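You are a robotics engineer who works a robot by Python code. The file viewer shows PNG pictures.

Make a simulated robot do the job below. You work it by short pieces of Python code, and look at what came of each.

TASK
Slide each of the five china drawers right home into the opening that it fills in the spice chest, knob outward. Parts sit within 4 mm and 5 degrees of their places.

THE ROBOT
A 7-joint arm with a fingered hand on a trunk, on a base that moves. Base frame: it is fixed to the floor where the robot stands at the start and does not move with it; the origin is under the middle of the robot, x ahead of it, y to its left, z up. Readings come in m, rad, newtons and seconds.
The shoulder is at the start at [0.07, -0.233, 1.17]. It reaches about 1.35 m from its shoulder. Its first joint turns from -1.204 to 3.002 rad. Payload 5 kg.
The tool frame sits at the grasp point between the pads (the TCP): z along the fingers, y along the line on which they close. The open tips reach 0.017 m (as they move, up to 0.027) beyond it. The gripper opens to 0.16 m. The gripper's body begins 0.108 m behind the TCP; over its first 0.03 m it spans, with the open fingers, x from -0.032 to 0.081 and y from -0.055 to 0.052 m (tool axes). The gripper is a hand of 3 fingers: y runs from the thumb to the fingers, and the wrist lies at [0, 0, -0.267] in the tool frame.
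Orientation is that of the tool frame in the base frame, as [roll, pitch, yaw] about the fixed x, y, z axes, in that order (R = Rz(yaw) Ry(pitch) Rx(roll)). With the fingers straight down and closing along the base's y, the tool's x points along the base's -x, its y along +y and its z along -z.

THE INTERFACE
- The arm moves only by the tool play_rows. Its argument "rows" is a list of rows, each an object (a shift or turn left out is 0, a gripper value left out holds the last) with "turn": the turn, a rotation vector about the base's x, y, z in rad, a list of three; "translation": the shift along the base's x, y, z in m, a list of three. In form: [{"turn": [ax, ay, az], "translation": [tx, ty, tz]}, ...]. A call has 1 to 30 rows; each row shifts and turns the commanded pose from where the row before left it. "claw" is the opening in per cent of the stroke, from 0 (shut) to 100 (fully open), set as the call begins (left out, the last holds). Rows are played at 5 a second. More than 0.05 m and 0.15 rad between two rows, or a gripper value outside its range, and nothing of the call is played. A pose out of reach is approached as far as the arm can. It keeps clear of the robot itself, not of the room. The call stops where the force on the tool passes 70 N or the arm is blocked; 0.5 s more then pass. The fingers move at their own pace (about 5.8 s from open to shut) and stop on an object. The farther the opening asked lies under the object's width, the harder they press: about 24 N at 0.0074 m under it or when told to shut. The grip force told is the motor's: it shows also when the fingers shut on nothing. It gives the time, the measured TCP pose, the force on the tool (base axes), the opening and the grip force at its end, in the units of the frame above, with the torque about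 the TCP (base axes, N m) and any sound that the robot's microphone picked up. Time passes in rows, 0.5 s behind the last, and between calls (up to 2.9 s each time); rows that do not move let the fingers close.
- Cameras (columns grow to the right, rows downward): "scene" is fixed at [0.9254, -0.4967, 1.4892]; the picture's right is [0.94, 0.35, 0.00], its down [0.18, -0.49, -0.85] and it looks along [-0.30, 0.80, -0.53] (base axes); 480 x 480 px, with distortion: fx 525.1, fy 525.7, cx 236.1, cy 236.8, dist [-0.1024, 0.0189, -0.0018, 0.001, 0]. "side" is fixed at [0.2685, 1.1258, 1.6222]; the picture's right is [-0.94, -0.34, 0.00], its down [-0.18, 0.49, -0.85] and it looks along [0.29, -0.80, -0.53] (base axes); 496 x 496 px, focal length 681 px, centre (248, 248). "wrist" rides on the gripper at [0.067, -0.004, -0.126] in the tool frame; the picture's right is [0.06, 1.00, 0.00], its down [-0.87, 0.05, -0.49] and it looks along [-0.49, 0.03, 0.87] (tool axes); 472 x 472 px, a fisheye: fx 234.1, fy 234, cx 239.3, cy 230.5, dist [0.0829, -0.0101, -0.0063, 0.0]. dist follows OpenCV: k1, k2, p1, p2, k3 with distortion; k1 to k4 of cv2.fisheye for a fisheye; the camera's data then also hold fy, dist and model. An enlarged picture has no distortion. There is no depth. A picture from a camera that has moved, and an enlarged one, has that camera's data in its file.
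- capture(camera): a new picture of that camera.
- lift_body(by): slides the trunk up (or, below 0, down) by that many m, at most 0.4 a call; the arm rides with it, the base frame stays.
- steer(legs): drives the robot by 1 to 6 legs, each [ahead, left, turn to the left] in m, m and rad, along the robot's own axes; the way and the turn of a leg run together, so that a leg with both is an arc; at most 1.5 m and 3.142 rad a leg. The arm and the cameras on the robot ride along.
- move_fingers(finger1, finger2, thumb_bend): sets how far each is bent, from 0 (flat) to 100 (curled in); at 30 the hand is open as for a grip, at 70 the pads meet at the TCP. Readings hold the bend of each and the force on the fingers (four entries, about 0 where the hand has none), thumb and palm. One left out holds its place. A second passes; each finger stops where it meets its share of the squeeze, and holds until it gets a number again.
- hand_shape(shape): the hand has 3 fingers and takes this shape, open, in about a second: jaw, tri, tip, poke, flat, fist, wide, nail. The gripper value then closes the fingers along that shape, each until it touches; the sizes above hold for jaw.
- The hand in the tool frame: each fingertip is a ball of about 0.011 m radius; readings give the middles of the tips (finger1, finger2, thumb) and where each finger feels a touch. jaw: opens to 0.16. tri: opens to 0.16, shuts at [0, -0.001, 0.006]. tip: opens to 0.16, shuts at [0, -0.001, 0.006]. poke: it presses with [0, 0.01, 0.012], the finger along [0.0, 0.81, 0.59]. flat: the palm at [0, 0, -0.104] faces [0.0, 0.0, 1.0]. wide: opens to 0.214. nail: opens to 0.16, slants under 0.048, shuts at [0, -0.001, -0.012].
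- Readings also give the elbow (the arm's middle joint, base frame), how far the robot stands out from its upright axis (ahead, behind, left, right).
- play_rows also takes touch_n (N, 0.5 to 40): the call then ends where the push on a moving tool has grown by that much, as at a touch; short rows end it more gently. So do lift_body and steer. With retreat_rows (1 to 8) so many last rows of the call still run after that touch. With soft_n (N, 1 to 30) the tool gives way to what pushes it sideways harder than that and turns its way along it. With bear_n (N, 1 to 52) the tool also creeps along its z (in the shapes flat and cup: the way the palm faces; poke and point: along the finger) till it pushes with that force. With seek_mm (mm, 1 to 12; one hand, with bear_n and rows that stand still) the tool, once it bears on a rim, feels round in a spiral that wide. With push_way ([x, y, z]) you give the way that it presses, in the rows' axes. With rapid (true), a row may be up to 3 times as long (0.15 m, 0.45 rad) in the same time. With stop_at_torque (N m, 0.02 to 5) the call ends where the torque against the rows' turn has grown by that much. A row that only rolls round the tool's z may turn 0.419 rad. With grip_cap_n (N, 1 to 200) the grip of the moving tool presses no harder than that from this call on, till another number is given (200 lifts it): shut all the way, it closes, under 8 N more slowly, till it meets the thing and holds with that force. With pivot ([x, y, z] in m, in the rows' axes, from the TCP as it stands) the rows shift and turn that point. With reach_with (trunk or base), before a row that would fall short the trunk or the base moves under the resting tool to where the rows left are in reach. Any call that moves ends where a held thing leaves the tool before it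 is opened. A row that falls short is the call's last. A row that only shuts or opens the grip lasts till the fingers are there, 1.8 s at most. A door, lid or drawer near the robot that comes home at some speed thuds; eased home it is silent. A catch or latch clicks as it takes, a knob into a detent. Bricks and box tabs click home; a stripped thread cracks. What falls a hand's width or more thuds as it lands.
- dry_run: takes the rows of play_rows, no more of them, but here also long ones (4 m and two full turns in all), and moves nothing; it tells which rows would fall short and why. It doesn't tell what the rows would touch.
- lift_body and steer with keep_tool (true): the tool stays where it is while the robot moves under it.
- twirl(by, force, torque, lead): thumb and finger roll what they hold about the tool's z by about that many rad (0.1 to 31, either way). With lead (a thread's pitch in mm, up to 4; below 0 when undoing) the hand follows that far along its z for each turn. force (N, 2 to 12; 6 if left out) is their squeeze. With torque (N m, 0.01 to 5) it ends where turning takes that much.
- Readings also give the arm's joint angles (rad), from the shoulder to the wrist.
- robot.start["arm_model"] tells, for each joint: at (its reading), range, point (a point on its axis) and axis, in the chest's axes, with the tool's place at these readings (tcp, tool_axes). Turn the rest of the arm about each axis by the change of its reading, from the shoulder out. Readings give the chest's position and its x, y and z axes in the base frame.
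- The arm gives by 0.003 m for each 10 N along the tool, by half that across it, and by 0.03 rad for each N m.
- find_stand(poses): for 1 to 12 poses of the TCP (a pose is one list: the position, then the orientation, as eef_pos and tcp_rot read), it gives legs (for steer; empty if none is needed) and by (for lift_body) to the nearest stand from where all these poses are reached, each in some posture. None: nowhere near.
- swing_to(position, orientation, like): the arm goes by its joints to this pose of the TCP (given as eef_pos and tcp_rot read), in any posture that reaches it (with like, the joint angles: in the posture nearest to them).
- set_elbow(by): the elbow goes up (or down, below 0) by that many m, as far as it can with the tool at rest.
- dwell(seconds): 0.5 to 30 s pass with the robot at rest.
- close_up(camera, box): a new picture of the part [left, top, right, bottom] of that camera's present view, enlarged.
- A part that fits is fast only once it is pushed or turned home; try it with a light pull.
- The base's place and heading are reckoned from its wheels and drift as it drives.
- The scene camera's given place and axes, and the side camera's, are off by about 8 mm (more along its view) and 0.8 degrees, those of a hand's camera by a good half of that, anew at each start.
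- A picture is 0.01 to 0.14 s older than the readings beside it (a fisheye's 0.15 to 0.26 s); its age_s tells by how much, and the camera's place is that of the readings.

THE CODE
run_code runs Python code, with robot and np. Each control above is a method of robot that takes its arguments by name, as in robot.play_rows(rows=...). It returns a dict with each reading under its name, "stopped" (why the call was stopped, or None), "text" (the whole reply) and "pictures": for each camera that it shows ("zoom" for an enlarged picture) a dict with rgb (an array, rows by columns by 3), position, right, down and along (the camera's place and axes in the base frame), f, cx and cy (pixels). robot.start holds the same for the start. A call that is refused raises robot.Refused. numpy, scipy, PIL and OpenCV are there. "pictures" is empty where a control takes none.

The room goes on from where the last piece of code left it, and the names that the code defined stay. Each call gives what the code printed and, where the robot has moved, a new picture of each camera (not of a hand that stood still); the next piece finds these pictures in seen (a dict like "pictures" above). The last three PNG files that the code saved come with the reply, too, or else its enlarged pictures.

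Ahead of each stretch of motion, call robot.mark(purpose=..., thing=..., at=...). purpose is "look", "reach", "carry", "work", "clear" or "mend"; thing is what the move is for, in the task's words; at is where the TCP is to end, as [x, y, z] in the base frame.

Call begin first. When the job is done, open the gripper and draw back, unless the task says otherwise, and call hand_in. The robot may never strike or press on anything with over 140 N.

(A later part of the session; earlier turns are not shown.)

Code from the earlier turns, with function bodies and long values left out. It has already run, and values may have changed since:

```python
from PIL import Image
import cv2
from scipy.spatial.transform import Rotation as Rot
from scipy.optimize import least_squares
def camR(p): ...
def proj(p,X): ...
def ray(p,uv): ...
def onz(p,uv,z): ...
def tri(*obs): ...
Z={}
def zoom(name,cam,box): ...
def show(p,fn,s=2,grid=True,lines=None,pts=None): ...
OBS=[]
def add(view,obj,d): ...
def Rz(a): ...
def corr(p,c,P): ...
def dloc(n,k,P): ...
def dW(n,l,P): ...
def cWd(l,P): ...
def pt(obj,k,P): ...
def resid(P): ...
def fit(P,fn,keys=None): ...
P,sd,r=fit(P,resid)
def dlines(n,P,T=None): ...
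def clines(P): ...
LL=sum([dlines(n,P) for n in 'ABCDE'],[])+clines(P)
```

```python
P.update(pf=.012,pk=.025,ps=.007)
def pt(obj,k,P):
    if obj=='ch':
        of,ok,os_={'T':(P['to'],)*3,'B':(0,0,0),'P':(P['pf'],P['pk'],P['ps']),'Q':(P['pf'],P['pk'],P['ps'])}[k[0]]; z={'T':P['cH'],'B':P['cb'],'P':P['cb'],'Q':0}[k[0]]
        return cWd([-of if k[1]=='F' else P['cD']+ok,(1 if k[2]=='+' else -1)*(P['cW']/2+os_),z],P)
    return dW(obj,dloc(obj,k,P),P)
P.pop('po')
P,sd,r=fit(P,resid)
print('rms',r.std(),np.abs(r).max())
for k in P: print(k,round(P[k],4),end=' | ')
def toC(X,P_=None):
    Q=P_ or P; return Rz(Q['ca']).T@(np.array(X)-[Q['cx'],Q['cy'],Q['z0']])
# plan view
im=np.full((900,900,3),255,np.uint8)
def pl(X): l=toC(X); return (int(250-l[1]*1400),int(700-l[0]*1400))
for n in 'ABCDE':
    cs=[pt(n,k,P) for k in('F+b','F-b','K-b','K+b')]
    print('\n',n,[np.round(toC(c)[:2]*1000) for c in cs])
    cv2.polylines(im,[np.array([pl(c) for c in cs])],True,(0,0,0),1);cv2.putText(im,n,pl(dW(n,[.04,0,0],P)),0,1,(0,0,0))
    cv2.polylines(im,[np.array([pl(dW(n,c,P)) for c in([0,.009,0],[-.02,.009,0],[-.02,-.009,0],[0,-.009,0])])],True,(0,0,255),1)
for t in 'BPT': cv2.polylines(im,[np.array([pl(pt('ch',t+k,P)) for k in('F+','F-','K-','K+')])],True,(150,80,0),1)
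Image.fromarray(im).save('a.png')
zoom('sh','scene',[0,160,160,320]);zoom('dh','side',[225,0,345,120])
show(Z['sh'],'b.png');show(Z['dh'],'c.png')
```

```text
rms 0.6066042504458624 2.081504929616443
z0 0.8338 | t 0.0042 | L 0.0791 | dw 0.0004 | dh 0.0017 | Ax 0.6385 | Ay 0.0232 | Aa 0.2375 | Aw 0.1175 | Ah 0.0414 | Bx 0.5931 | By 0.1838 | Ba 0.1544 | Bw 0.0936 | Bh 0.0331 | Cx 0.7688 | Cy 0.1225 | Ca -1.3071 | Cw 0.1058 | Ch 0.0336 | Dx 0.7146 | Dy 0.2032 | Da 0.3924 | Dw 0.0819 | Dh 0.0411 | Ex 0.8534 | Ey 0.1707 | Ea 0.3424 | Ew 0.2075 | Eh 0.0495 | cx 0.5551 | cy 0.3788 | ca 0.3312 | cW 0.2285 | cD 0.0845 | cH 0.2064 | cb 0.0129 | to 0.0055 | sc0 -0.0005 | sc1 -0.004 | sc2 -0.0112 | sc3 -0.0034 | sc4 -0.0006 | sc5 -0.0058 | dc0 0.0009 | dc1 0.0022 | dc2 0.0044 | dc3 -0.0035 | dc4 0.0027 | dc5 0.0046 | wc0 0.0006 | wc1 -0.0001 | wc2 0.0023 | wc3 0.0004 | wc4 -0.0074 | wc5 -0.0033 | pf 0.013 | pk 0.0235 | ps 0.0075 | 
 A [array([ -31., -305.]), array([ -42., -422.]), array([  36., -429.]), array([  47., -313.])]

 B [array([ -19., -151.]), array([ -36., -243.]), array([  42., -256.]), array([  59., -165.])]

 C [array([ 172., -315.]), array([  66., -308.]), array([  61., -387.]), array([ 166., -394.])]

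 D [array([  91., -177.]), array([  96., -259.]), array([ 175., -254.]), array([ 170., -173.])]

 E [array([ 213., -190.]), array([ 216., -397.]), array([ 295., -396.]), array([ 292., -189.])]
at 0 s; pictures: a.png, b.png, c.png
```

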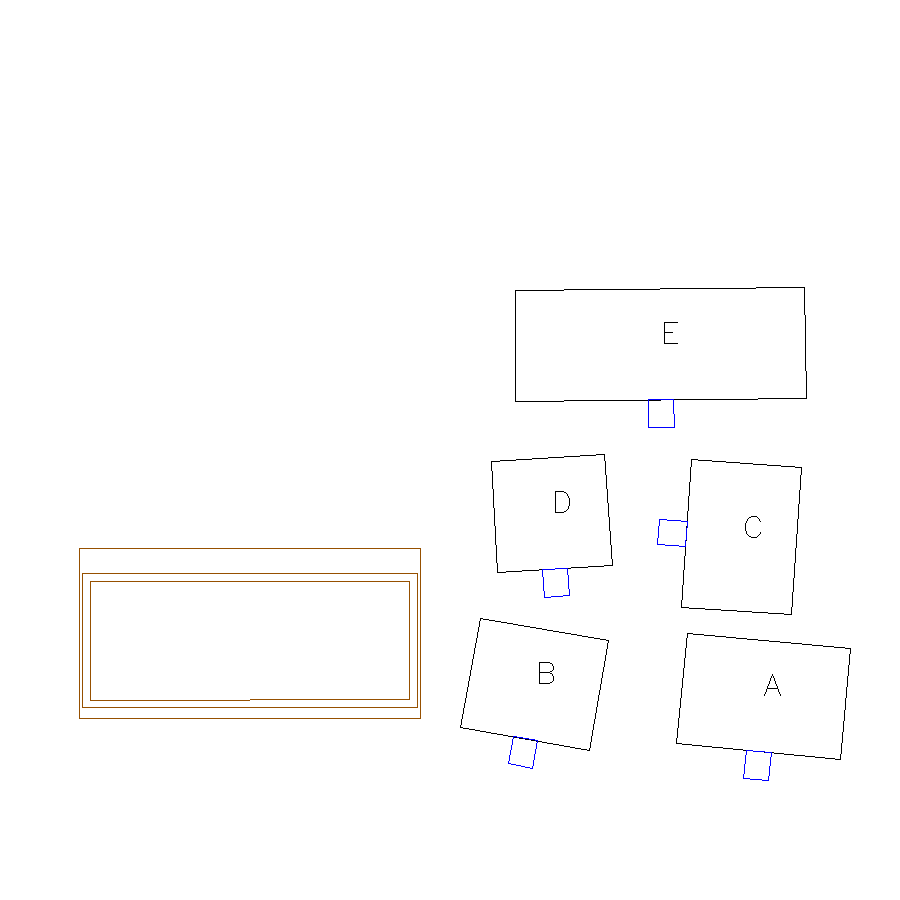

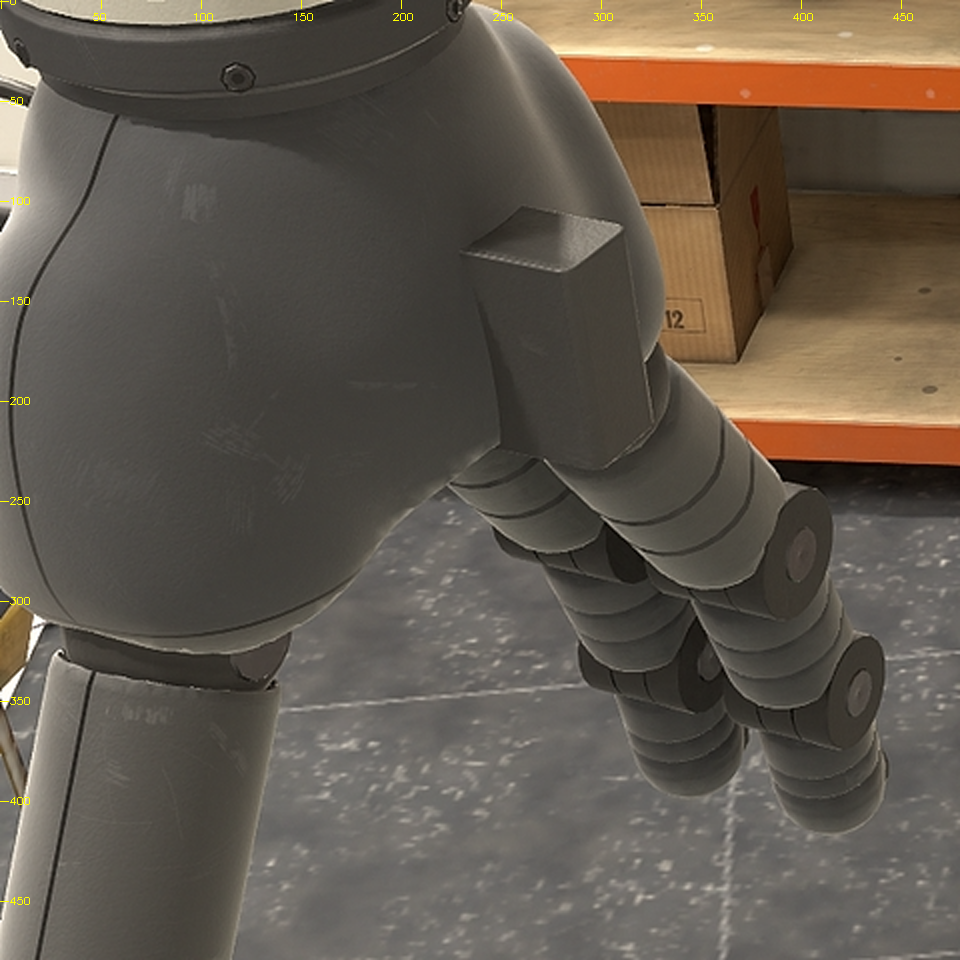

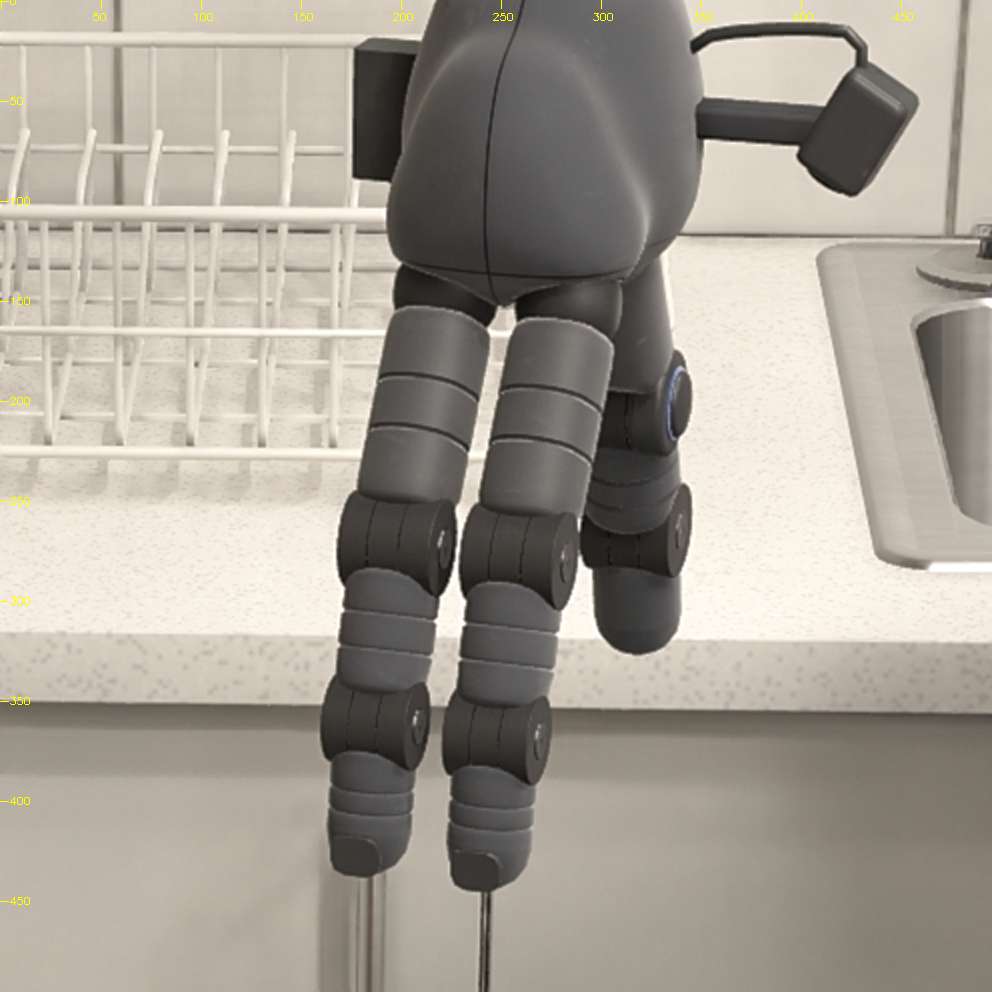

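```python
def Rt(yaw,p):
    p=np.radians(p); z=np.array([np.sin(p),0,-np.cos(p)]);y=np.array([0,1.,0]);x=np.cross(y,z)
    return Rz(yaw)@np.c_[x,y,z]
def rpy(R): return Rot.from_matrix(R).as_euler('xyz')
def pose(r): return np.array(r['eef_pos'],float),Rot.from_euler('xyz',r['tcp_rot']).as_matrix()
S={'r':robot.start}; S['cmd']=pose(robot.start)
def mkrows(wps,start=None,v=0.04,w=0.12,blend=0.04,acc=0.012,vend=None):
    """rows along a corner-rounded path through wps [(pos,R),...] with eased start and end"""
    p0,R0=start or S['cmd']; pts=[(np.array(p0),R0)]+[(np.array(p,float),R) for p,R in wps]
    k=v/w
    X=np.array([np.r_[p,k*Rot.from_matrix(R@R0.T).as_rotvec()] for p,R in pts])
    def ln(d): return max(np.linalg.norm(d[:3]),np.linalg.norm(d[3:]))
    bl=blend if hasattr(blend,'__len__') else [blend]*len(X)
    path=[X[0]]
    for i in range(1,len(X)-1):
        la,lb=ln(X[i]-X[i-1]),ln(X[i+1]-X[i]); a=X[i]+(X[i-1]-X[i])*min(bl[i-1]/la,.5); b=X[i]+(X[i+1]-X[i])*min(bl[i-1]/lb,.5)
        path+=[(1-t)**2*a+2*t*(1-t)*X[i]+t*t*b for t in np.linspace(0,1,12)]
    path.append(X[-1]); path=np.array(path)
    s=np.r_[0,np.cumsum([ln(d)+1e-9 for d in np.diff(path,axis=0)])]; Ltot=s[-1]
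    n=1
    while True:
        i=np.arange(n); st=np.minimum(v,np.minimum((i+.7)*acc,(n-1-i+.5)*(vend or acc)))
        if st.sum()>=Ltot: break
        n+=1
    ss=np.r_[0,np.cumsum(st)]*Ltot/st.sum()
    Y=np.array([np.interp(ss,s,path[:,j]) for j in range(6)]).T
    Rs=[Rot.from_rotvec(y[3:]/k).as_matrix() for y in Y]
    return [{'translation':[float(a) for a in Y[i+1,:3]-Y[i,:3]],'turn':[float(a) for a in Rot.from_matrix(Rs[i+1]@Rs[i].T).as_rotvec()]} for i in range(n)]
def rep(r):
    p,R=pose(r); e=Rot.from_matrix(R@S['cmd'][1].T).as_rotvec()
    print('t',r['t'],'stop',r['stopped'],'| chest-local',np.round(toC(p)*1000,1),'err',np.round((p-S['cmd'][0])*1000,1),np.round(e,3),'F',np.round(Rz(P['ca']).T@np.array(r['force']),1),'M',r['moment'],'w',r['gripper_width'],'ff',r['finger_force'],r.get('finger forces'))
def play(rows,**kw):
    r=robot.play_rows(rows=rows,**kw); p,R=S['cmd']
    for w in rows: p=p+np.array(w.get('translation',[0,0,0])); R=Rot.from_rotvec(w.get('turn',[0,0,0])).as_matrix()@R
    S['cmd']=(p,R); S['r']=r; rep(r)
    if r['stopped']: S['cmd']=(pose(r)[0],R); print(r['text'])
    return r
def dry(wps,start=None):
    p,R=start or S['cmd']; rows=[]
    for q,Q in wps:
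        rows.append({'translation':list(map(float,q-p)),'turn':list(map(float,Rot.from_matrix(Q@R.T).as_rotvec()))}); p,R=q,Q
    return robot.dry_run(rows=rows)['text']
look=(cWd([-.10,-.02,.15],P),Rt(P['ca'],25))
G={n:(dW(n,[.017,0,.025],P),Rt(P[n+'a'],25)) for n in 'ABCDE'}
for n in 'ABCDE':
    print(n,dry([look,(G[n][0]+[0,0,.1],G[n][1]),G[n],(cWd([-.03,.06,.19],P),look[1]),(cWd([-.03,.06,.08],P),look[1])]))
print(robot.find_stand(poses=[list(map(float,np.r_[p,rpy(R)])) for p,R in [look]+list(G.values())])['text'])
```

```text
A would fall short: row 4, 5 (row 4: the arm would meet the robot's body; short by 0.023 m and 0.0 rad; the last pose is in reach with the trunk moved by -0.1 m; with reach_with the robot looks for a place from which the rows are in reach)
fingertips at the last pose, as now bent (base frame): [[0.468, 0.509, 0.901], [0.494, 0.518, 0.914], [0.539, 0.341, 0.91]]
B would fall short: row 4, 5 (row 4: the arm would meet the robot's body; short by 0.043 m and 0.017 rad; the last pose is in reach with the trunk moved by -0.1 m; with reach_with the robot looks for a place from which the rows are in reach)
fingertips at the last pose, as now bent (base frame): [[0.468, 0.509, 0.901], [0.494, 0.518, 0.914], [0.539, 0.341, 0.91]]
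C would fall short: row 5 (row 5: the arm would meet the robot's body; short by 0.036 m and 0.0 rad; the last pose is in reach with the trunk moved by -0.1 m; with reach_with the robot looks for a place from which the rows are in reach)
fingertips at the last pose, as now bent (base frame): [[0.468, 0.509, 0.901], [0.494, 0.518, 0.914], [0.539, 0.341, 0.91]]
D would fall short: row 4, 5 (row 4: the arm would meet the robot's body; short by 0.032 m and 0.0 rad; the last pose is in reach with the trunk moved by -0.1 m; with reach_with the robot looks for a place from which the rows are in reach)
fingertips at the last pose, as now bent (base frame): [[0.468, 0.509, 0.901], [0.494, 0.518, 0.914], [0.539, 0.341, 0.91]]
E would fall short: row 4, 5 (row 4: the arm would meet the robot's body; short by 0.033 m and 0.0 rad; the last pose is in reach with the trunk moved by -0.1 m; with reach_with the robot looks for a place from which the rows are in reach)
fingertips at the last pose, as now bent (base frame): [[0.468, 0.509, 0.901], [0.494, 0.518, 0.914], [0.539, 0.341, 0.91]]
legs: []
by: 0.0
at 0 s; pictures: scene, wrist, side
```

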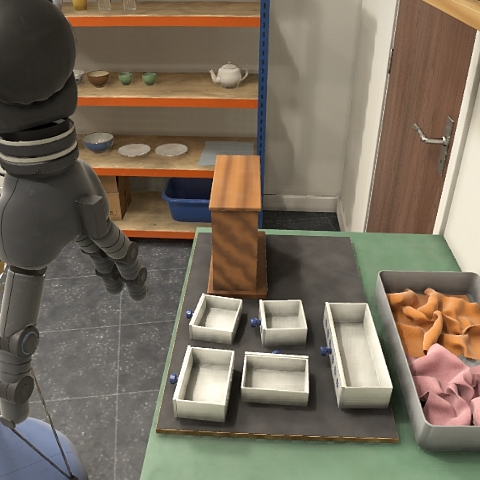

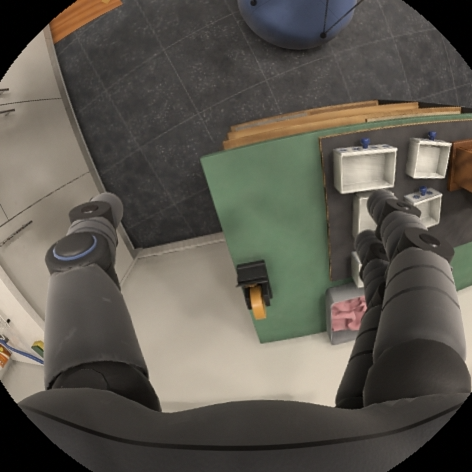

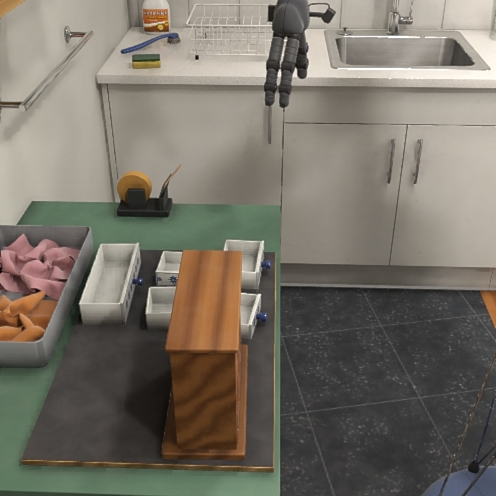

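```python
AM=robot.start['arm_model']; q0=np.array(AM['at']); lo,hi=np.array(AM['range']).T
def fk(q):
    R=np.eye(3);t=np.zeros(3);pts=[]
    for i in range(7):
        a=np.array(AM['axis'][i]);p=np.array(AM['point'][i]);pts.append(R@p+t)
        Ri=Rot.from_rotvec(a/np.linalg.norm(a)*(q[i]-q0[i])).as_matrix()
        t=t+R@(p-Ri@p);R=R@Ri
    return R@np.array(AM['tcp'])+t,R@np.array(AM['tool_axes']).T,np.array(pts)
def ik(p,R,base,qs,wq=.02):
    B=Rz(base[2]);pc=B.T@(p-np.array([base[0],base[1],base[3]]));Rc=B.T@R
    def f(q):
        a,b,_=fk(q);return np.r_[(a-pc)*10,Rot.from_matrix(b@Rc.T).as_rotvec()*3,wq*(q-qs)]
    s=least_squares(f,np.clip(qs,lo+.06,hi-.06),bounds=(lo+.05,hi-.05));return s.x,np.linalg.norm(s.fun[:6]),fk(s.x)[2]
tests={'look':look,'L_hi':(cWd([-.08,.06,.19],P),look[1]),'L_lo':(cWd([-.08,.06,.08],P),look[1]),'R_lo':(cWd([-.08,-.06,.08],P),look[1]),**G}
for base in [(0,0,0,1.17),(0,0,.5,1.17),(-.03,.15,.4,1.17),(-.1,.2,.33,1.17)]:
    print(base)
    for k,(p,R) in tests.items():
        q,e,pts=ik(p,R,base,q0);print('  ',k,np.round(q,2),round(e,3),'elbow',np.round(pts[3],2),'wrist',np.round(pts[5],2))
```

```text
(0, 0, 0, 1.17)
   look [ 2.24 -0.23 -1.69  2.07 -1.19  0.04  2.01] 0.0 elbow [ 0.49 -0.06  0.33] wrist [0.36 0.29 0.06]
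   L_hi [ 2.31 -0.33 -1.64  1.88 -1.19  0.15  1.95] 0.0 elbow [ 0.45 -0.01  0.35] wrist [0.35 0.37 0.1 ]
   L_lo [ 1.93 -0.35 -1.62  1.89 -1.42 -0.14  1.93] 0.106 elbow [0.55 0.   0.18] wrist [ 0.36  0.36 -0.01]
   R_lo [ 2.12 -0.2  -1.79  2.1  -1.18 -0.1   1.98] 0.0 elbow [ 0.53 -0.08  0.28] wrist [ 0.39  0.26 -0.01]
   A [ 1.99  0.34 -2.01  2.22 -1.11 -0.29  1.59] 0.0 elbow [ 0.57 -0.38  0.21] wrist [ 0.55  0.   -0.07]
   B [ 2.   -0.01 -1.94  2.09 -1.18 -0.21  1.92] 0.0 elbow [ 0.58 -0.19  0.23] wrist [ 0.5   0.17 -0.07]
   C [ 1.98 -0.17 -2.16  1.43 -1.42  0.36  2.75] 0.0 elbow [ 0.58 -0.1   0.2 ] wrist [ 0.74  0.21 -0.07]
   D [ 1.96  0.07 -1.99  1.86 -1.01 -0.16  1.38] 0.0 elbow [ 0.59 -0.23  0.2 ] wrist [ 0.63  0.17 -0.07]
   E [ 1.93  0.09 -2.06  1.58 -0.93 -0.05  1.17] 0.0 elbow [ 0.6  -0.24  0.18] wrist [ 0.76  0.14 -0.07]
(0, 0, 0.5, 1.17)
   look [ 2.23  0.15 -1.85  2.3  -1.29  0.05  2.27] 0.0 elbow [ 0.51 -0.28  0.34] wrist [0.46 0.08 0.06]
   L_hi [ 2.26  0.06 -1.82  2.11 -1.3   0.14  2.18] 0.0 elbow [ 0.5  -0.22  0.35] wrist [0.49 0.16 0.1 ]
   L_lo [ 2.11 -0.   -1.91  2.13 -1.28 -0.05  2.25] 0.0 elbow [ 0.55 -0.19  0.28] wrist [ 0.49  0.16 -0.01]
   R_lo [ 2.12  0.19 -1.95  2.34 -1.29 -0.11  2.26] 0.0 elbow [ 0.55 -0.3   0.29] wrist [ 0.47  0.04 -0.01]
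   A [ 1.94  0.94 -1.98  2.46 -1.42 -0.35  1.76] 0.078 elbow [ 0.41 -0.66  0.12] wrist [ 0.49 -0.26 -0.07]
   B [ 2.05  0.45 -2.1   2.35 -1.3  -0.26  2.18] 0.0 elbow [ 0.54 -0.44  0.23] wrist [ 0.52 -0.09 -0.07]
   C [ 2.06  0.41 -2.32  1.78 -1.42  0.3   2.95] 0.06 elbow [ 0.54 -0.43  0.23] wrist [ 0.76 -0.17 -0.07]
   D [ 2.03  0.61 -2.14  2.14 -1.13 -0.27  1.56] 0.0 elbow [ 0.5  -0.53  0.2 ] wrist [ 0.63 -0.15 -0.07]
   E [ 2.02  0.7  -2.2   1.89 -1.03 -0.19  1.29] 0.0 elbow [ 0.48 -0.56  0.18] wrist [ 0.74 -0.24 -0.07]
(-0.03, 0.15, 0.4, 1.17)
   look [ 2.14  0.35 -1.74  2.46 -1.42  0.04  2.16] 0.162 elbow [ 0.52 -0.39  0.29] wrist [ 0.43 -0.01  0.06]
   L_hi [ 2.3   0.22 -1.81  2.35 -1.27  0.1   2.17] 0.0 elbow [ 0.49 -0.32  0.37] wrist [0.44 0.06 0.1 ]
   L_lo [ 2.13  0.15 -1.91  2.37 -1.27 -0.13  2.25] 0.0 elbow [ 0.55 -0.28  0.29] wrist [ 0.44  0.06 -0.01]
   R_lo [ 2.02  0.42 -1.84  2.46 -1.42 -0.14  2.09] 0.22 elbow [ 0.54 -0.43  0.22] wrist [ 0.46 -0.05 -0.01]
   A [ 2.18  1.18 -2.25  2.46 -1.24 -0.37  1.35] 0.0 elbow [ 0.28 -0.74  0.12] wrist [ 0.47 -0.36 -0.07]
   B [ 2.07  0.69 -2.15  2.45 -1.27 -0.34  1.93] 0.0 elbow [ 0.47 -0.56  0.2 ] wrist [ 0.49 -0.19 -0.07]
   C [ 2.09  0.54 -2.35  1.85 -1.42  0.18  2.83] 0.0 elbow [ 0.51 -0.49  0.23] wrist [ 0.74 -0.24 -0.07]
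   D [ 2.05  0.81 -2.17  2.19 -1.08 -0.29  1.31] 0.0 elbow [ 0.44 -0.61  0.18] wrist [ 0.61 -0.24 -0.07]
   E [ 2.05  0.83 -2.23  1.91 -0.98 -0.18  1.07] 0.0 elbow [ 0.43 -0.62  0.17] wrist [ 0.73 -0.32 -0.07]
(-0.1, 0.2, 0.33, 1.17)
   look [ 2.24  0.47 -1.92  2.45 -1.25 -0.05  1.94] 0.0 elbow [ 0.48 -0.45  0.32] wrist [ 0.47 -0.06  0.06]
   L_hi [ 2.27  0.33 -1.86  2.32 -1.25  0.05  1.96] 0.0 elbow [ 0.49 -0.37  0.35] wrist [0.48 0.02 0.1 ]
   L_lo [ 2.11  0.27 -1.95  2.34 -1.24 -0.17  2.02] 0.0 elbow [ 0.55 -0.34  0.27] wrist [ 0.48  0.02 -0.01]
   R_lo [ 2.12  0.53 -2.02  2.45 -1.23 -0.22  1.85] 0.0 elbow [ 0.5  -0.48  0.25] wrist [ 0.49 -0.1  -0.01]
   A [ 2.17  1.18 -2.27  2.27 -1.14 -0.31  1.09] 0.0 elbow [ 0.28 -0.74  0.12] wrist [ 0.55 -0.4  -0.07]
   B [ 2.07  0.78 -2.17  2.32 -1.19 -0.33  1.63] 0.0 elbow [ 0.45 -0.6   0.19] wrist [ 0.56 -0.22 -0.07]
   C [ 2.04  0.51 -2.34  1.66 -1.42  0.17  2.62] 0.0 elbow [ 0.53 -0.48  0.21] wrist [ 0.8  -0.26 -0.07]
   D [ 2.04  0.81 -2.19  2.04 -0.99 -0.22  1.1 ] 0.0 elbow [ 0.44 -0.61  0.17] wrist [ 0.68 -0.27 -0.07]
   E [ 2.02  0.77 -2.25  1.72 -0.9  -0.08  0.91] 0.0 elbow [ 0.46 -0.6   0.17] wrist [ 0.8  -0.34 -0.07]
at 0 s; pictures: none, as the robot has not moved
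```

```python
def best(p,R,base):
    B=Rz(base[2]);pc=B.T@(p-np.array([base[0],base[1],base[3]]));Rc=B.T@R
    def f(q):
        a,b,_=fk(q);m=np.minimum(q-lo,hi-q);return np.r_[(a-pc)*50,Rot.from_matrix(b@Rc.T).as_rotvec()*15,.1*np.exp(-m/.15),.003*(q-q0)]
    s=least_squares(f,np.clip(q0,lo+.06,hi-.06),bounds=(lo,hi));return s.x,np.linalg.norm(s.fun[:6]),fk(s.x)[2]
tests['Cup']=(G['C'][0]+[0,0,.08],G['C'][1]); tests['R_hi']=(cWd([-.09,-.06,.19],P),look[1]); tests['via']=(cWd([-.1,-.18,.12],P),look[1])
for base in [(0,0,.25,1.17),(-.05,0.02,.28,1.17),(-.08,.04,.28,1.17)]:
    print(base)
    for k,(p,R) in tests.items():
        q,e,pts=best(p,R,base);print('  ',k,np.round(q,2),round(e,3),'margin',np.minimum(q-lo,hi-q).min().round(2),'elbow',np.round(pts[3],2))
```

```text
(0, 0, 0.25, 1.17)
   look [ 2.36 -0.08 -1.89  2.19 -1.06  0.08  2.16] 0.0 margin 0.32 elbow [ 0.46 -0.15  0.39]
   L_hi [ 2.37 -0.17 -1.82  2.   -1.1   0.19  2.1 ] 0.0 margin 0.24 elbow [ 0.45 -0.1   0.39]
   L_lo [ 2.17 -0.22 -1.87  2.01 -1.17 -0.01  2.14] 0.0 margin 0.18 elbow [ 0.52 -0.07  0.3 ]
   R_lo [ 2.24 -0.06 -1.98  2.22 -1.06 -0.07  2.14] 0.0 margin 0.29 elbow [ 0.51 -0.16  0.34]
   A [ 2.09  0.57 -2.17  2.36 -1.11 -0.33  1.7 ] 0.0 margin 0.16 elbow [ 0.5  -0.5   0.23]
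   B [ 2.14  0.14 -2.16  2.22 -1.06 -0.2   2.08] 0.0 margin 0.29 elbow [ 0.55 -0.28  0.29]
   C [ 2.06  0.07 -2.32  1.64 -1.31  0.39  2.91] 0.002 margin 0.1 elbow [ 0.57 -0.24  0.25]
   D [ 2.01  0.31 -2.11  2.   -1.01 -0.2   1.49] 0.0 margin 0.45 elbow [ 0.56 -0.37  0.22]
   E [ 1.94  0.4  -2.09  1.74 -1.   -0.14  1.23] 0.0 margin 0.46 elbow [ 0.57 -0.41  0.18]
   Cup [ 2.2   0.05 -2.35  1.65 -1.29  0.51  2.87] 0.001 margin 0.14 elbow [ 0.54 -0.23  0.31]
   R_hi [ 2.44  0.01 -1.91  2.22 -1.02  0.14  2.11] 0.0 margin 0.29 elbow [ 0.44 -0.2   0.42]
   via [ 2.32  0.18 -2.01  2.42 -1.05 -0.08  2.08] 0.001 margin 0.1 elbow [ 0.48 -0.29  0.37]
(-0.05, 0.02, 0.28, 1.17)
   look [ 2.37  0.01 -1.98  2.19 -1.02  0.06  2.08] 0.0 margin 0.33 elbow [ 0.47 -0.2   0.39]
   L_hi [ 2.38 -0.09 -1.92  2.01 -1.05  0.17  2.04] 0.0 margin 0.32 elbow [ 0.46 -0.14  0.4 ]
   L_lo [ 2.18 -0.13 -1.95  2.02 -1.11 -0.02  2.07] 0.0 margin 0.27 elbow [ 0.52 -0.12  0.31]
   R_lo [ 2.24  0.04 -2.06  2.21 -1.02 -0.09  2.04] 0.0 margin 0.3 elbow [ 0.52 -0.22  0.34]
   A [ 2.07  0.69 -2.18  2.29 -1.11 -0.32  1.55] 0.0 margin 0.22 elbow [ 0.47 -0.56  0.2 ]
   B [ 2.11  0.27 -2.18  2.19 -1.08 -0.22  1.95] 0.0 margin 0.33 elbow [ 0.55 -0.35  0.27]
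   C [ 2.06  0.12 -2.38  1.56 -1.3   0.39  2.81] 0.001 margin 0.17 elbow [ 0.57 -0.27  0.24]
   D [ 1.99  0.41 -2.1   1.94 -1.02 -0.2   1.38] 0.0 margin 0.45 elbow [ 0.56 -0.42  0.2 ]
   E [ 1.91  0.46 -2.08  1.66 -1.   -0.12  1.13] 0.0 margin 0.46 elbow [ 0.56 -0.45  0.16]
   Cup [ 2.17  0.11 -2.4   1.57 -1.3   0.5   2.77] 0.001 margin 0.16 elbow [ 0.54 -0.26  0.3 ]
   R_hi [ 2.43  0.1  -1.99  2.21 -1.    0.12  2.01] 0.0 margin 0.3 elbow [ 0.44 -0.25  0.42]
   via [ 2.3   0.3  -2.07  2.39 -1.06 -0.1   1.95] 0.001 margin 0.13 elbow [ 0.48 -0.36  0.36]
(-0.08, 0.04, 0.28, 1.17)
   look [ 2.36  0.06 -2.02  2.19 -1.    0.05  2.02] 0.0 margin 0.32 elbow [ 0.47 -0.23  0.39]
   L_hi [ 2.38 -0.04 -1.96  2.02 -1.03  0.16  1.99] 0.0 margin 0.36 elbow [ 0.46 -0.17  0.4 ]
   L_lo [ 2.19 -0.08 -2.    2.03 -1.07 -0.03  2.03] 0.0 margin 0.32 elbow [ 0.53 -0.15  0.31]
   R_lo [ 2.23  0.11 -2.09  2.21 -1.02 -0.11  1.97] 0.0 margin 0.31 elbow [ 0.52 -0.25  0.33]
   A [ 2.06  0.75 -2.17  2.24 -1.1  -0.3   1.45] 0.0 margin 0.27 elbow [ 0.46 -0.59  0.19]
   B [ 2.09  0.34 -2.18  2.16 -1.08 -0.22  1.86] 0.0 margin 0.35 elbow [ 0.54 -0.38  0.25]
   C [ 2.04  0.14 -2.4   1.51 -1.3   0.38  2.75] 0.0 margin 0.16 elbow [ 0.58 -0.28  0.23]
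   D [ 1.97  0.46 -2.1   1.91 -1.01 -0.19  1.3 ] 0.0 margin 0.45 elbow [ 0.55 -0.45  0.19]
   E [ 1.9   0.49 -2.07  1.61 -1.   -0.1   1.05] 0.0 margin 0.47 elbow [ 0.56 -0.46  0.15]
   Cup [ 2.16  0.13 -2.42  1.52 -1.32  0.48  2.7 ] 0.001 margin 0.15 elbow [ 0.55 -0.27  0.29]
   R_hi [ 2.42  0.16 -2.03  2.21 -1.    0.1   1.94] 0.0 margin 0.3 elbow [ 0.45 -0.28  0.41]
   via [ 2.29  0.37 -2.1   2.37 -1.06 -0.11  1.86] 0.001 margin 0.15 elbow [ 0.48 -0.4   0.34]
at 0 s; pictures: none, as the robot has not moved
```

```python
robot.mark(purpose='look',thing='openings of the spice chest',at=list(map(float,look[0])))
r=robot.steer(legs=[[-0.06,0.03,0.3]]); print(r['text']); S['r']=r; S['cmd']=pose(r)
for n in 'ABCDE':
    print(n,dry([look,(G[n][0]+[0,0,.1],G[n][1]),G[n],tests['via'],tests['L_hi'],tests['L_lo']]).split('\n')[0])
```

```text
t: 1.5
eef_pos: [0.6312, 0.0071, 1.1542]
tcp_rot: [3.14, -0.003, -2.847]
force: [0.4, 0.0, -0.6]
moment: [0.0, 0.03, 0.02]
gripper_width: 0.1601
finger_force: 0.0
shape: jaw
bend: [30.0, 30.0, 30.0]
finger forces: [0.1, 0.0, 0.0, 0.0, 0.0, 0.0]
fingertips: [[0.0146, 0.0896, 0.0065], [-0.0155, 0.0897, 0.0056], [-0.0005, -0.0922, 0.0056]]
joint angles: [2.436, 0.661, -2.019, 1.943, -1.461, 0.656, 1.164]
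elbow: [0.4632, -0.3959, 1.5142]
trunk travel left (down, up): [-0.56, 0.38]
robot x, y, heading: [-0.0697, 0.0191, 0.291]
stands out: [0.726, 0.28, 0.28, 0.651]
chest position: [-0.0593, 0.0177, 1.1682]
chest axes: [[0.9567, 0.291, -0.004], [-0.291, 0.9567, 0.0043], [0.005, -0.003, 1.0]]
A every row is in reach
B every row is in reach
C every row is in reach
D every row is in reach
E every row is in reach
at 1 s; pictures: scene, wrist, side
```

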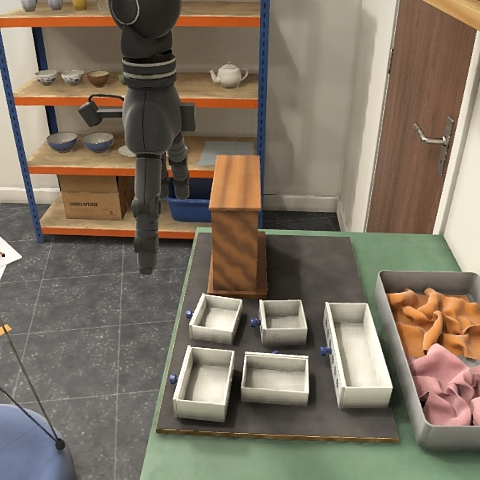

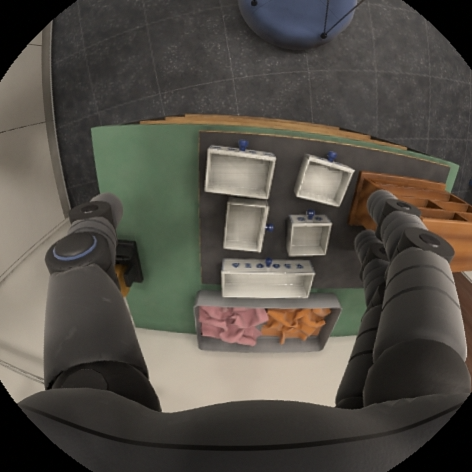

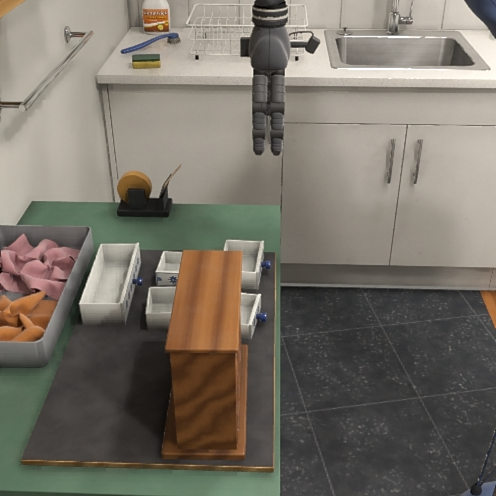

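```python
RD={}
def zoom(name,cam,box):
    r=robot.close_up(camera=cam,box=[int(b) for b in box]); Z[name]=r['pictures']['zoom']; RD[name]=r if 'eef_pos' in r else S['r']; return Z[name]
zoom('w3','wrist',[195,135,365,305]);zoom('w4','wrist',[352,160,472,280]);zoom('sh2','scene',[80,130,230,280]);zoom('dh2','side',[220,60,320,160])
print({k:v for k,v in RD['w3'].items() if k not in('pictures','text')})
LL=sum([dlines(n,P) for n in 'ABCDE'],[])+clines(P)
show(Z['w3'],'a.png');show(Z['w4'],'b.png')
def tips(r):
    p,R=pose(r);return [p+R@np.array(t) for t in r['fingertips']]
a=show(corr(Z['sh2'],'s',P),None,pts=tips(S['r']));b=show(corr(Z['dh2'],'d',P),None,pts=tips(S['r']))
Image.fromarray(np.hstack([a[:,200:760],b[32:,250:750]])).save('c.png')
```

```text
{'stopped': None, 't': 1.5, 'eef_pos': [0.6312, 0.0071, 1.1542], 'tcp_rot': [3.14, -0.003, -2.847], 'force': [0.4, 0.0, -0.6], 'moment': [0.0, 0.03, 0.02], 'gripper_width': 0.1601, 'finger_force': 0.0, 'shape': 'jaw', 'bend': [30.0, 30.0, 30.0], 'finger forces': [0.1, 0.0, 0.0, 0.0, 0.0, 0.0], 'fingertips': [[0.0146, 0.0896, 0.0065], [-0.0155, 0.0897, 0.0056], [-0.0005, -0.0922, 0.0056]], 'joint angles': [2.436, 0.661, -2.019, 1.943, -1.461, 0.656, 1.164], 'elbow': [0.4632, -0.3959, 1.5142], 'trunk travel left (down, up)': [-0.56, 0.38], 'robot x, y, heading': [-0.0697, 0.0191, 0.291], 'stands out': [0.726, 0.28, 0.28, 0.651], 'chest position': [-0.0593, 0.0177, 1.1682], 'chest axes': [[0.9567, 0.291, -0.004], [-0.291, 0.9567, 0.0043], [0.005, -0.003, 1.0]]}
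at 1 s; pictures: a.png, b.png, c.png
```

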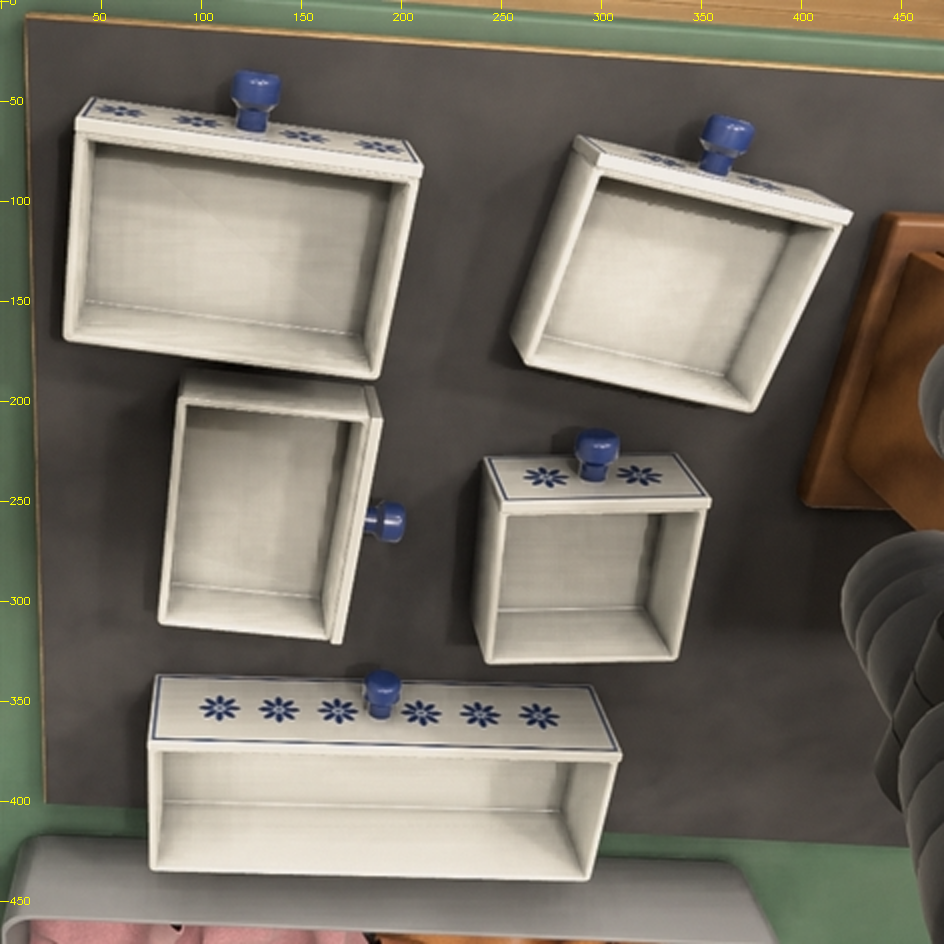

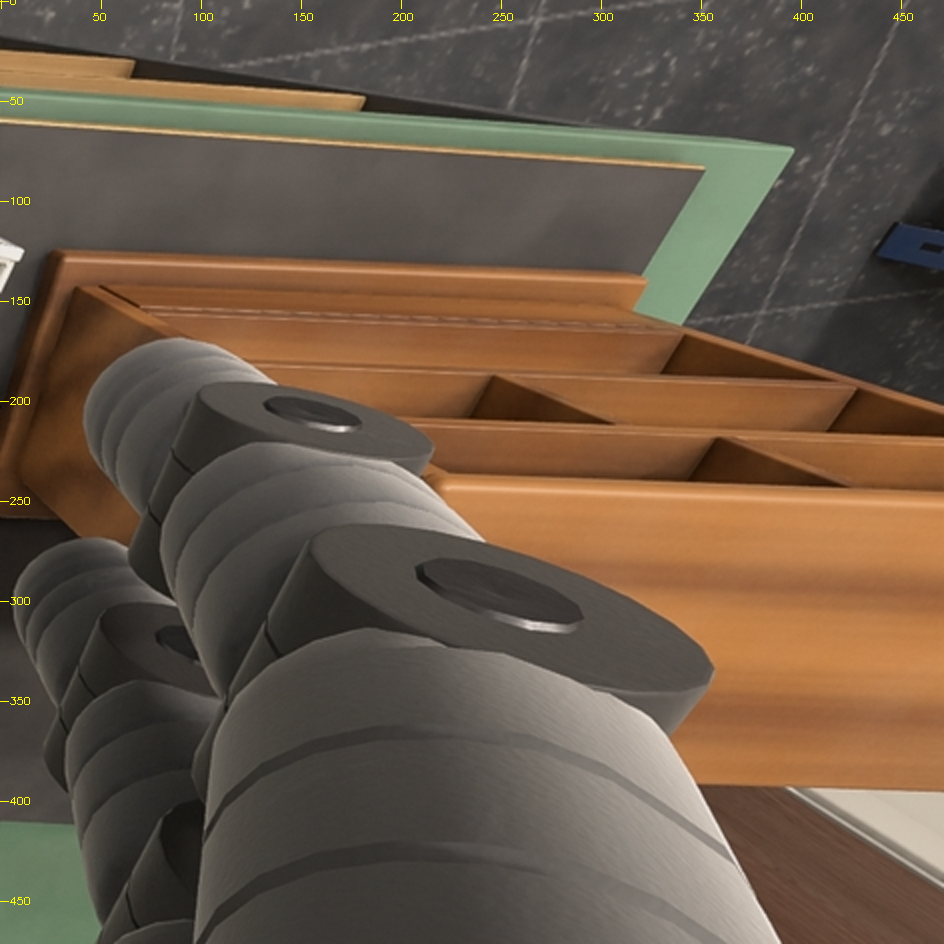

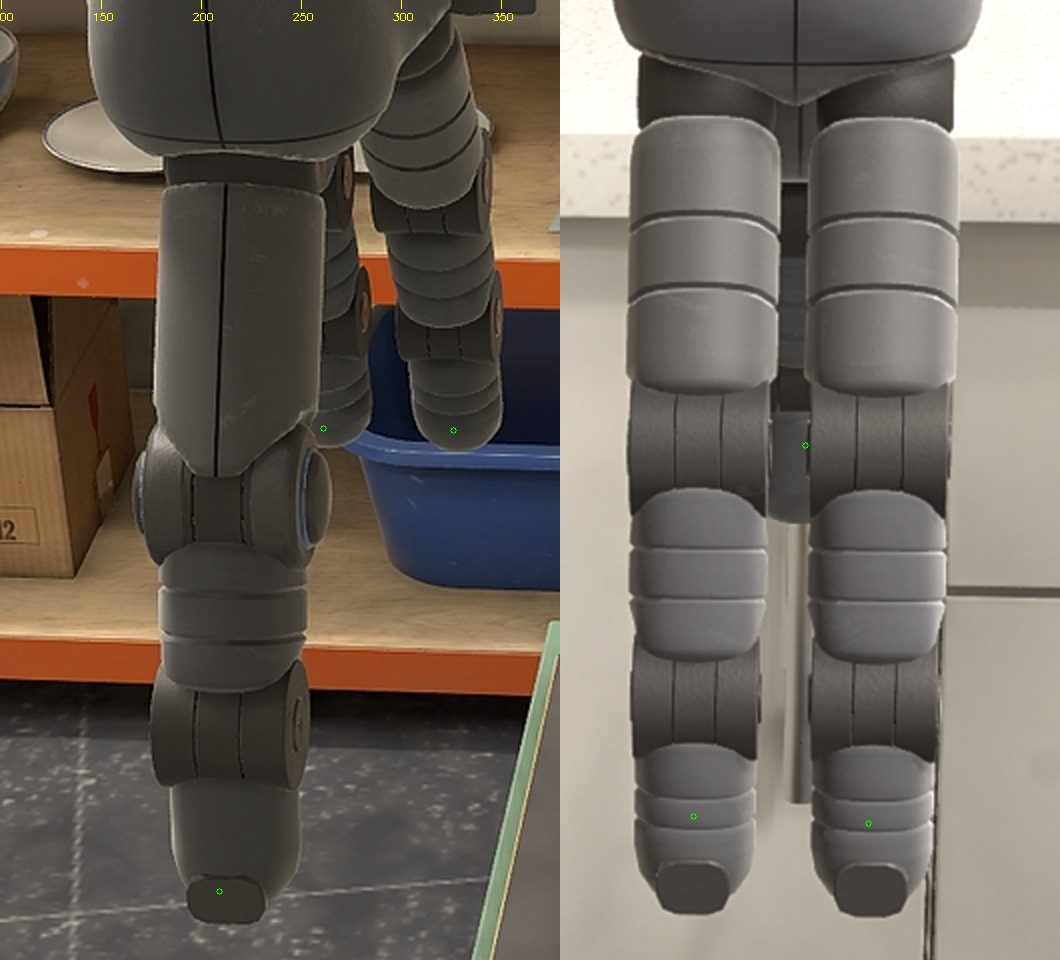

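```python
zoom('wt1','wrist',[55,180,135,260]);zoom('wt2','wrist',[345,180,425,260])
def circ(p,X,r=.011,n=24):
    o=np.array(p['position']);d=X-o;D=np.linalg.norm(d);d/=D;a=np.cross(d,[.3,.5,.8]);a/=np.linalg.norm(a);b=np.cross(d,a)
    c=X-d*r*r/D;rr=r*np.sqrt(1-r*r/D/D);q=[c+rr*(a*np.cos(t)+b*np.sin(t)) for t in np.linspace(0,2*np.pi,n+1)]
    return [(q[i],q[i+1],(0,255,0)) for i in range(n)]
for v,f in (('wt1','a.png'),('wt2','b.png')):
    c=Z[v];show(c,f,lines=sum([circ(c,t) for t in tips(S['r'])],[]))
p,R=pose(S['r']);print(R.T@(Z['wt1']['position']-p),camR(Z['wt1'])@R)
p,R=pose(robot.start);print(R.T@(Z['w1']['position']-p),camR(Z['w1'])@R)
```

```text
[ 0.0682 -0.0044 -0.128 ] [[ 0.0617  0.9981 -0.0011]
 [-0.8693  0.0532 -0.4915]
 [-0.4905  0.0313  0.8709]]
[ 0.0665 -0.0027 -0.126 ] [[ 0.0612  0.9981  0.0015]
 [-0.8684  0.054  -0.4929]
 [-0.4921  0.0288  0.8701]]
at 1 s; pictures: a.png, b.png
```

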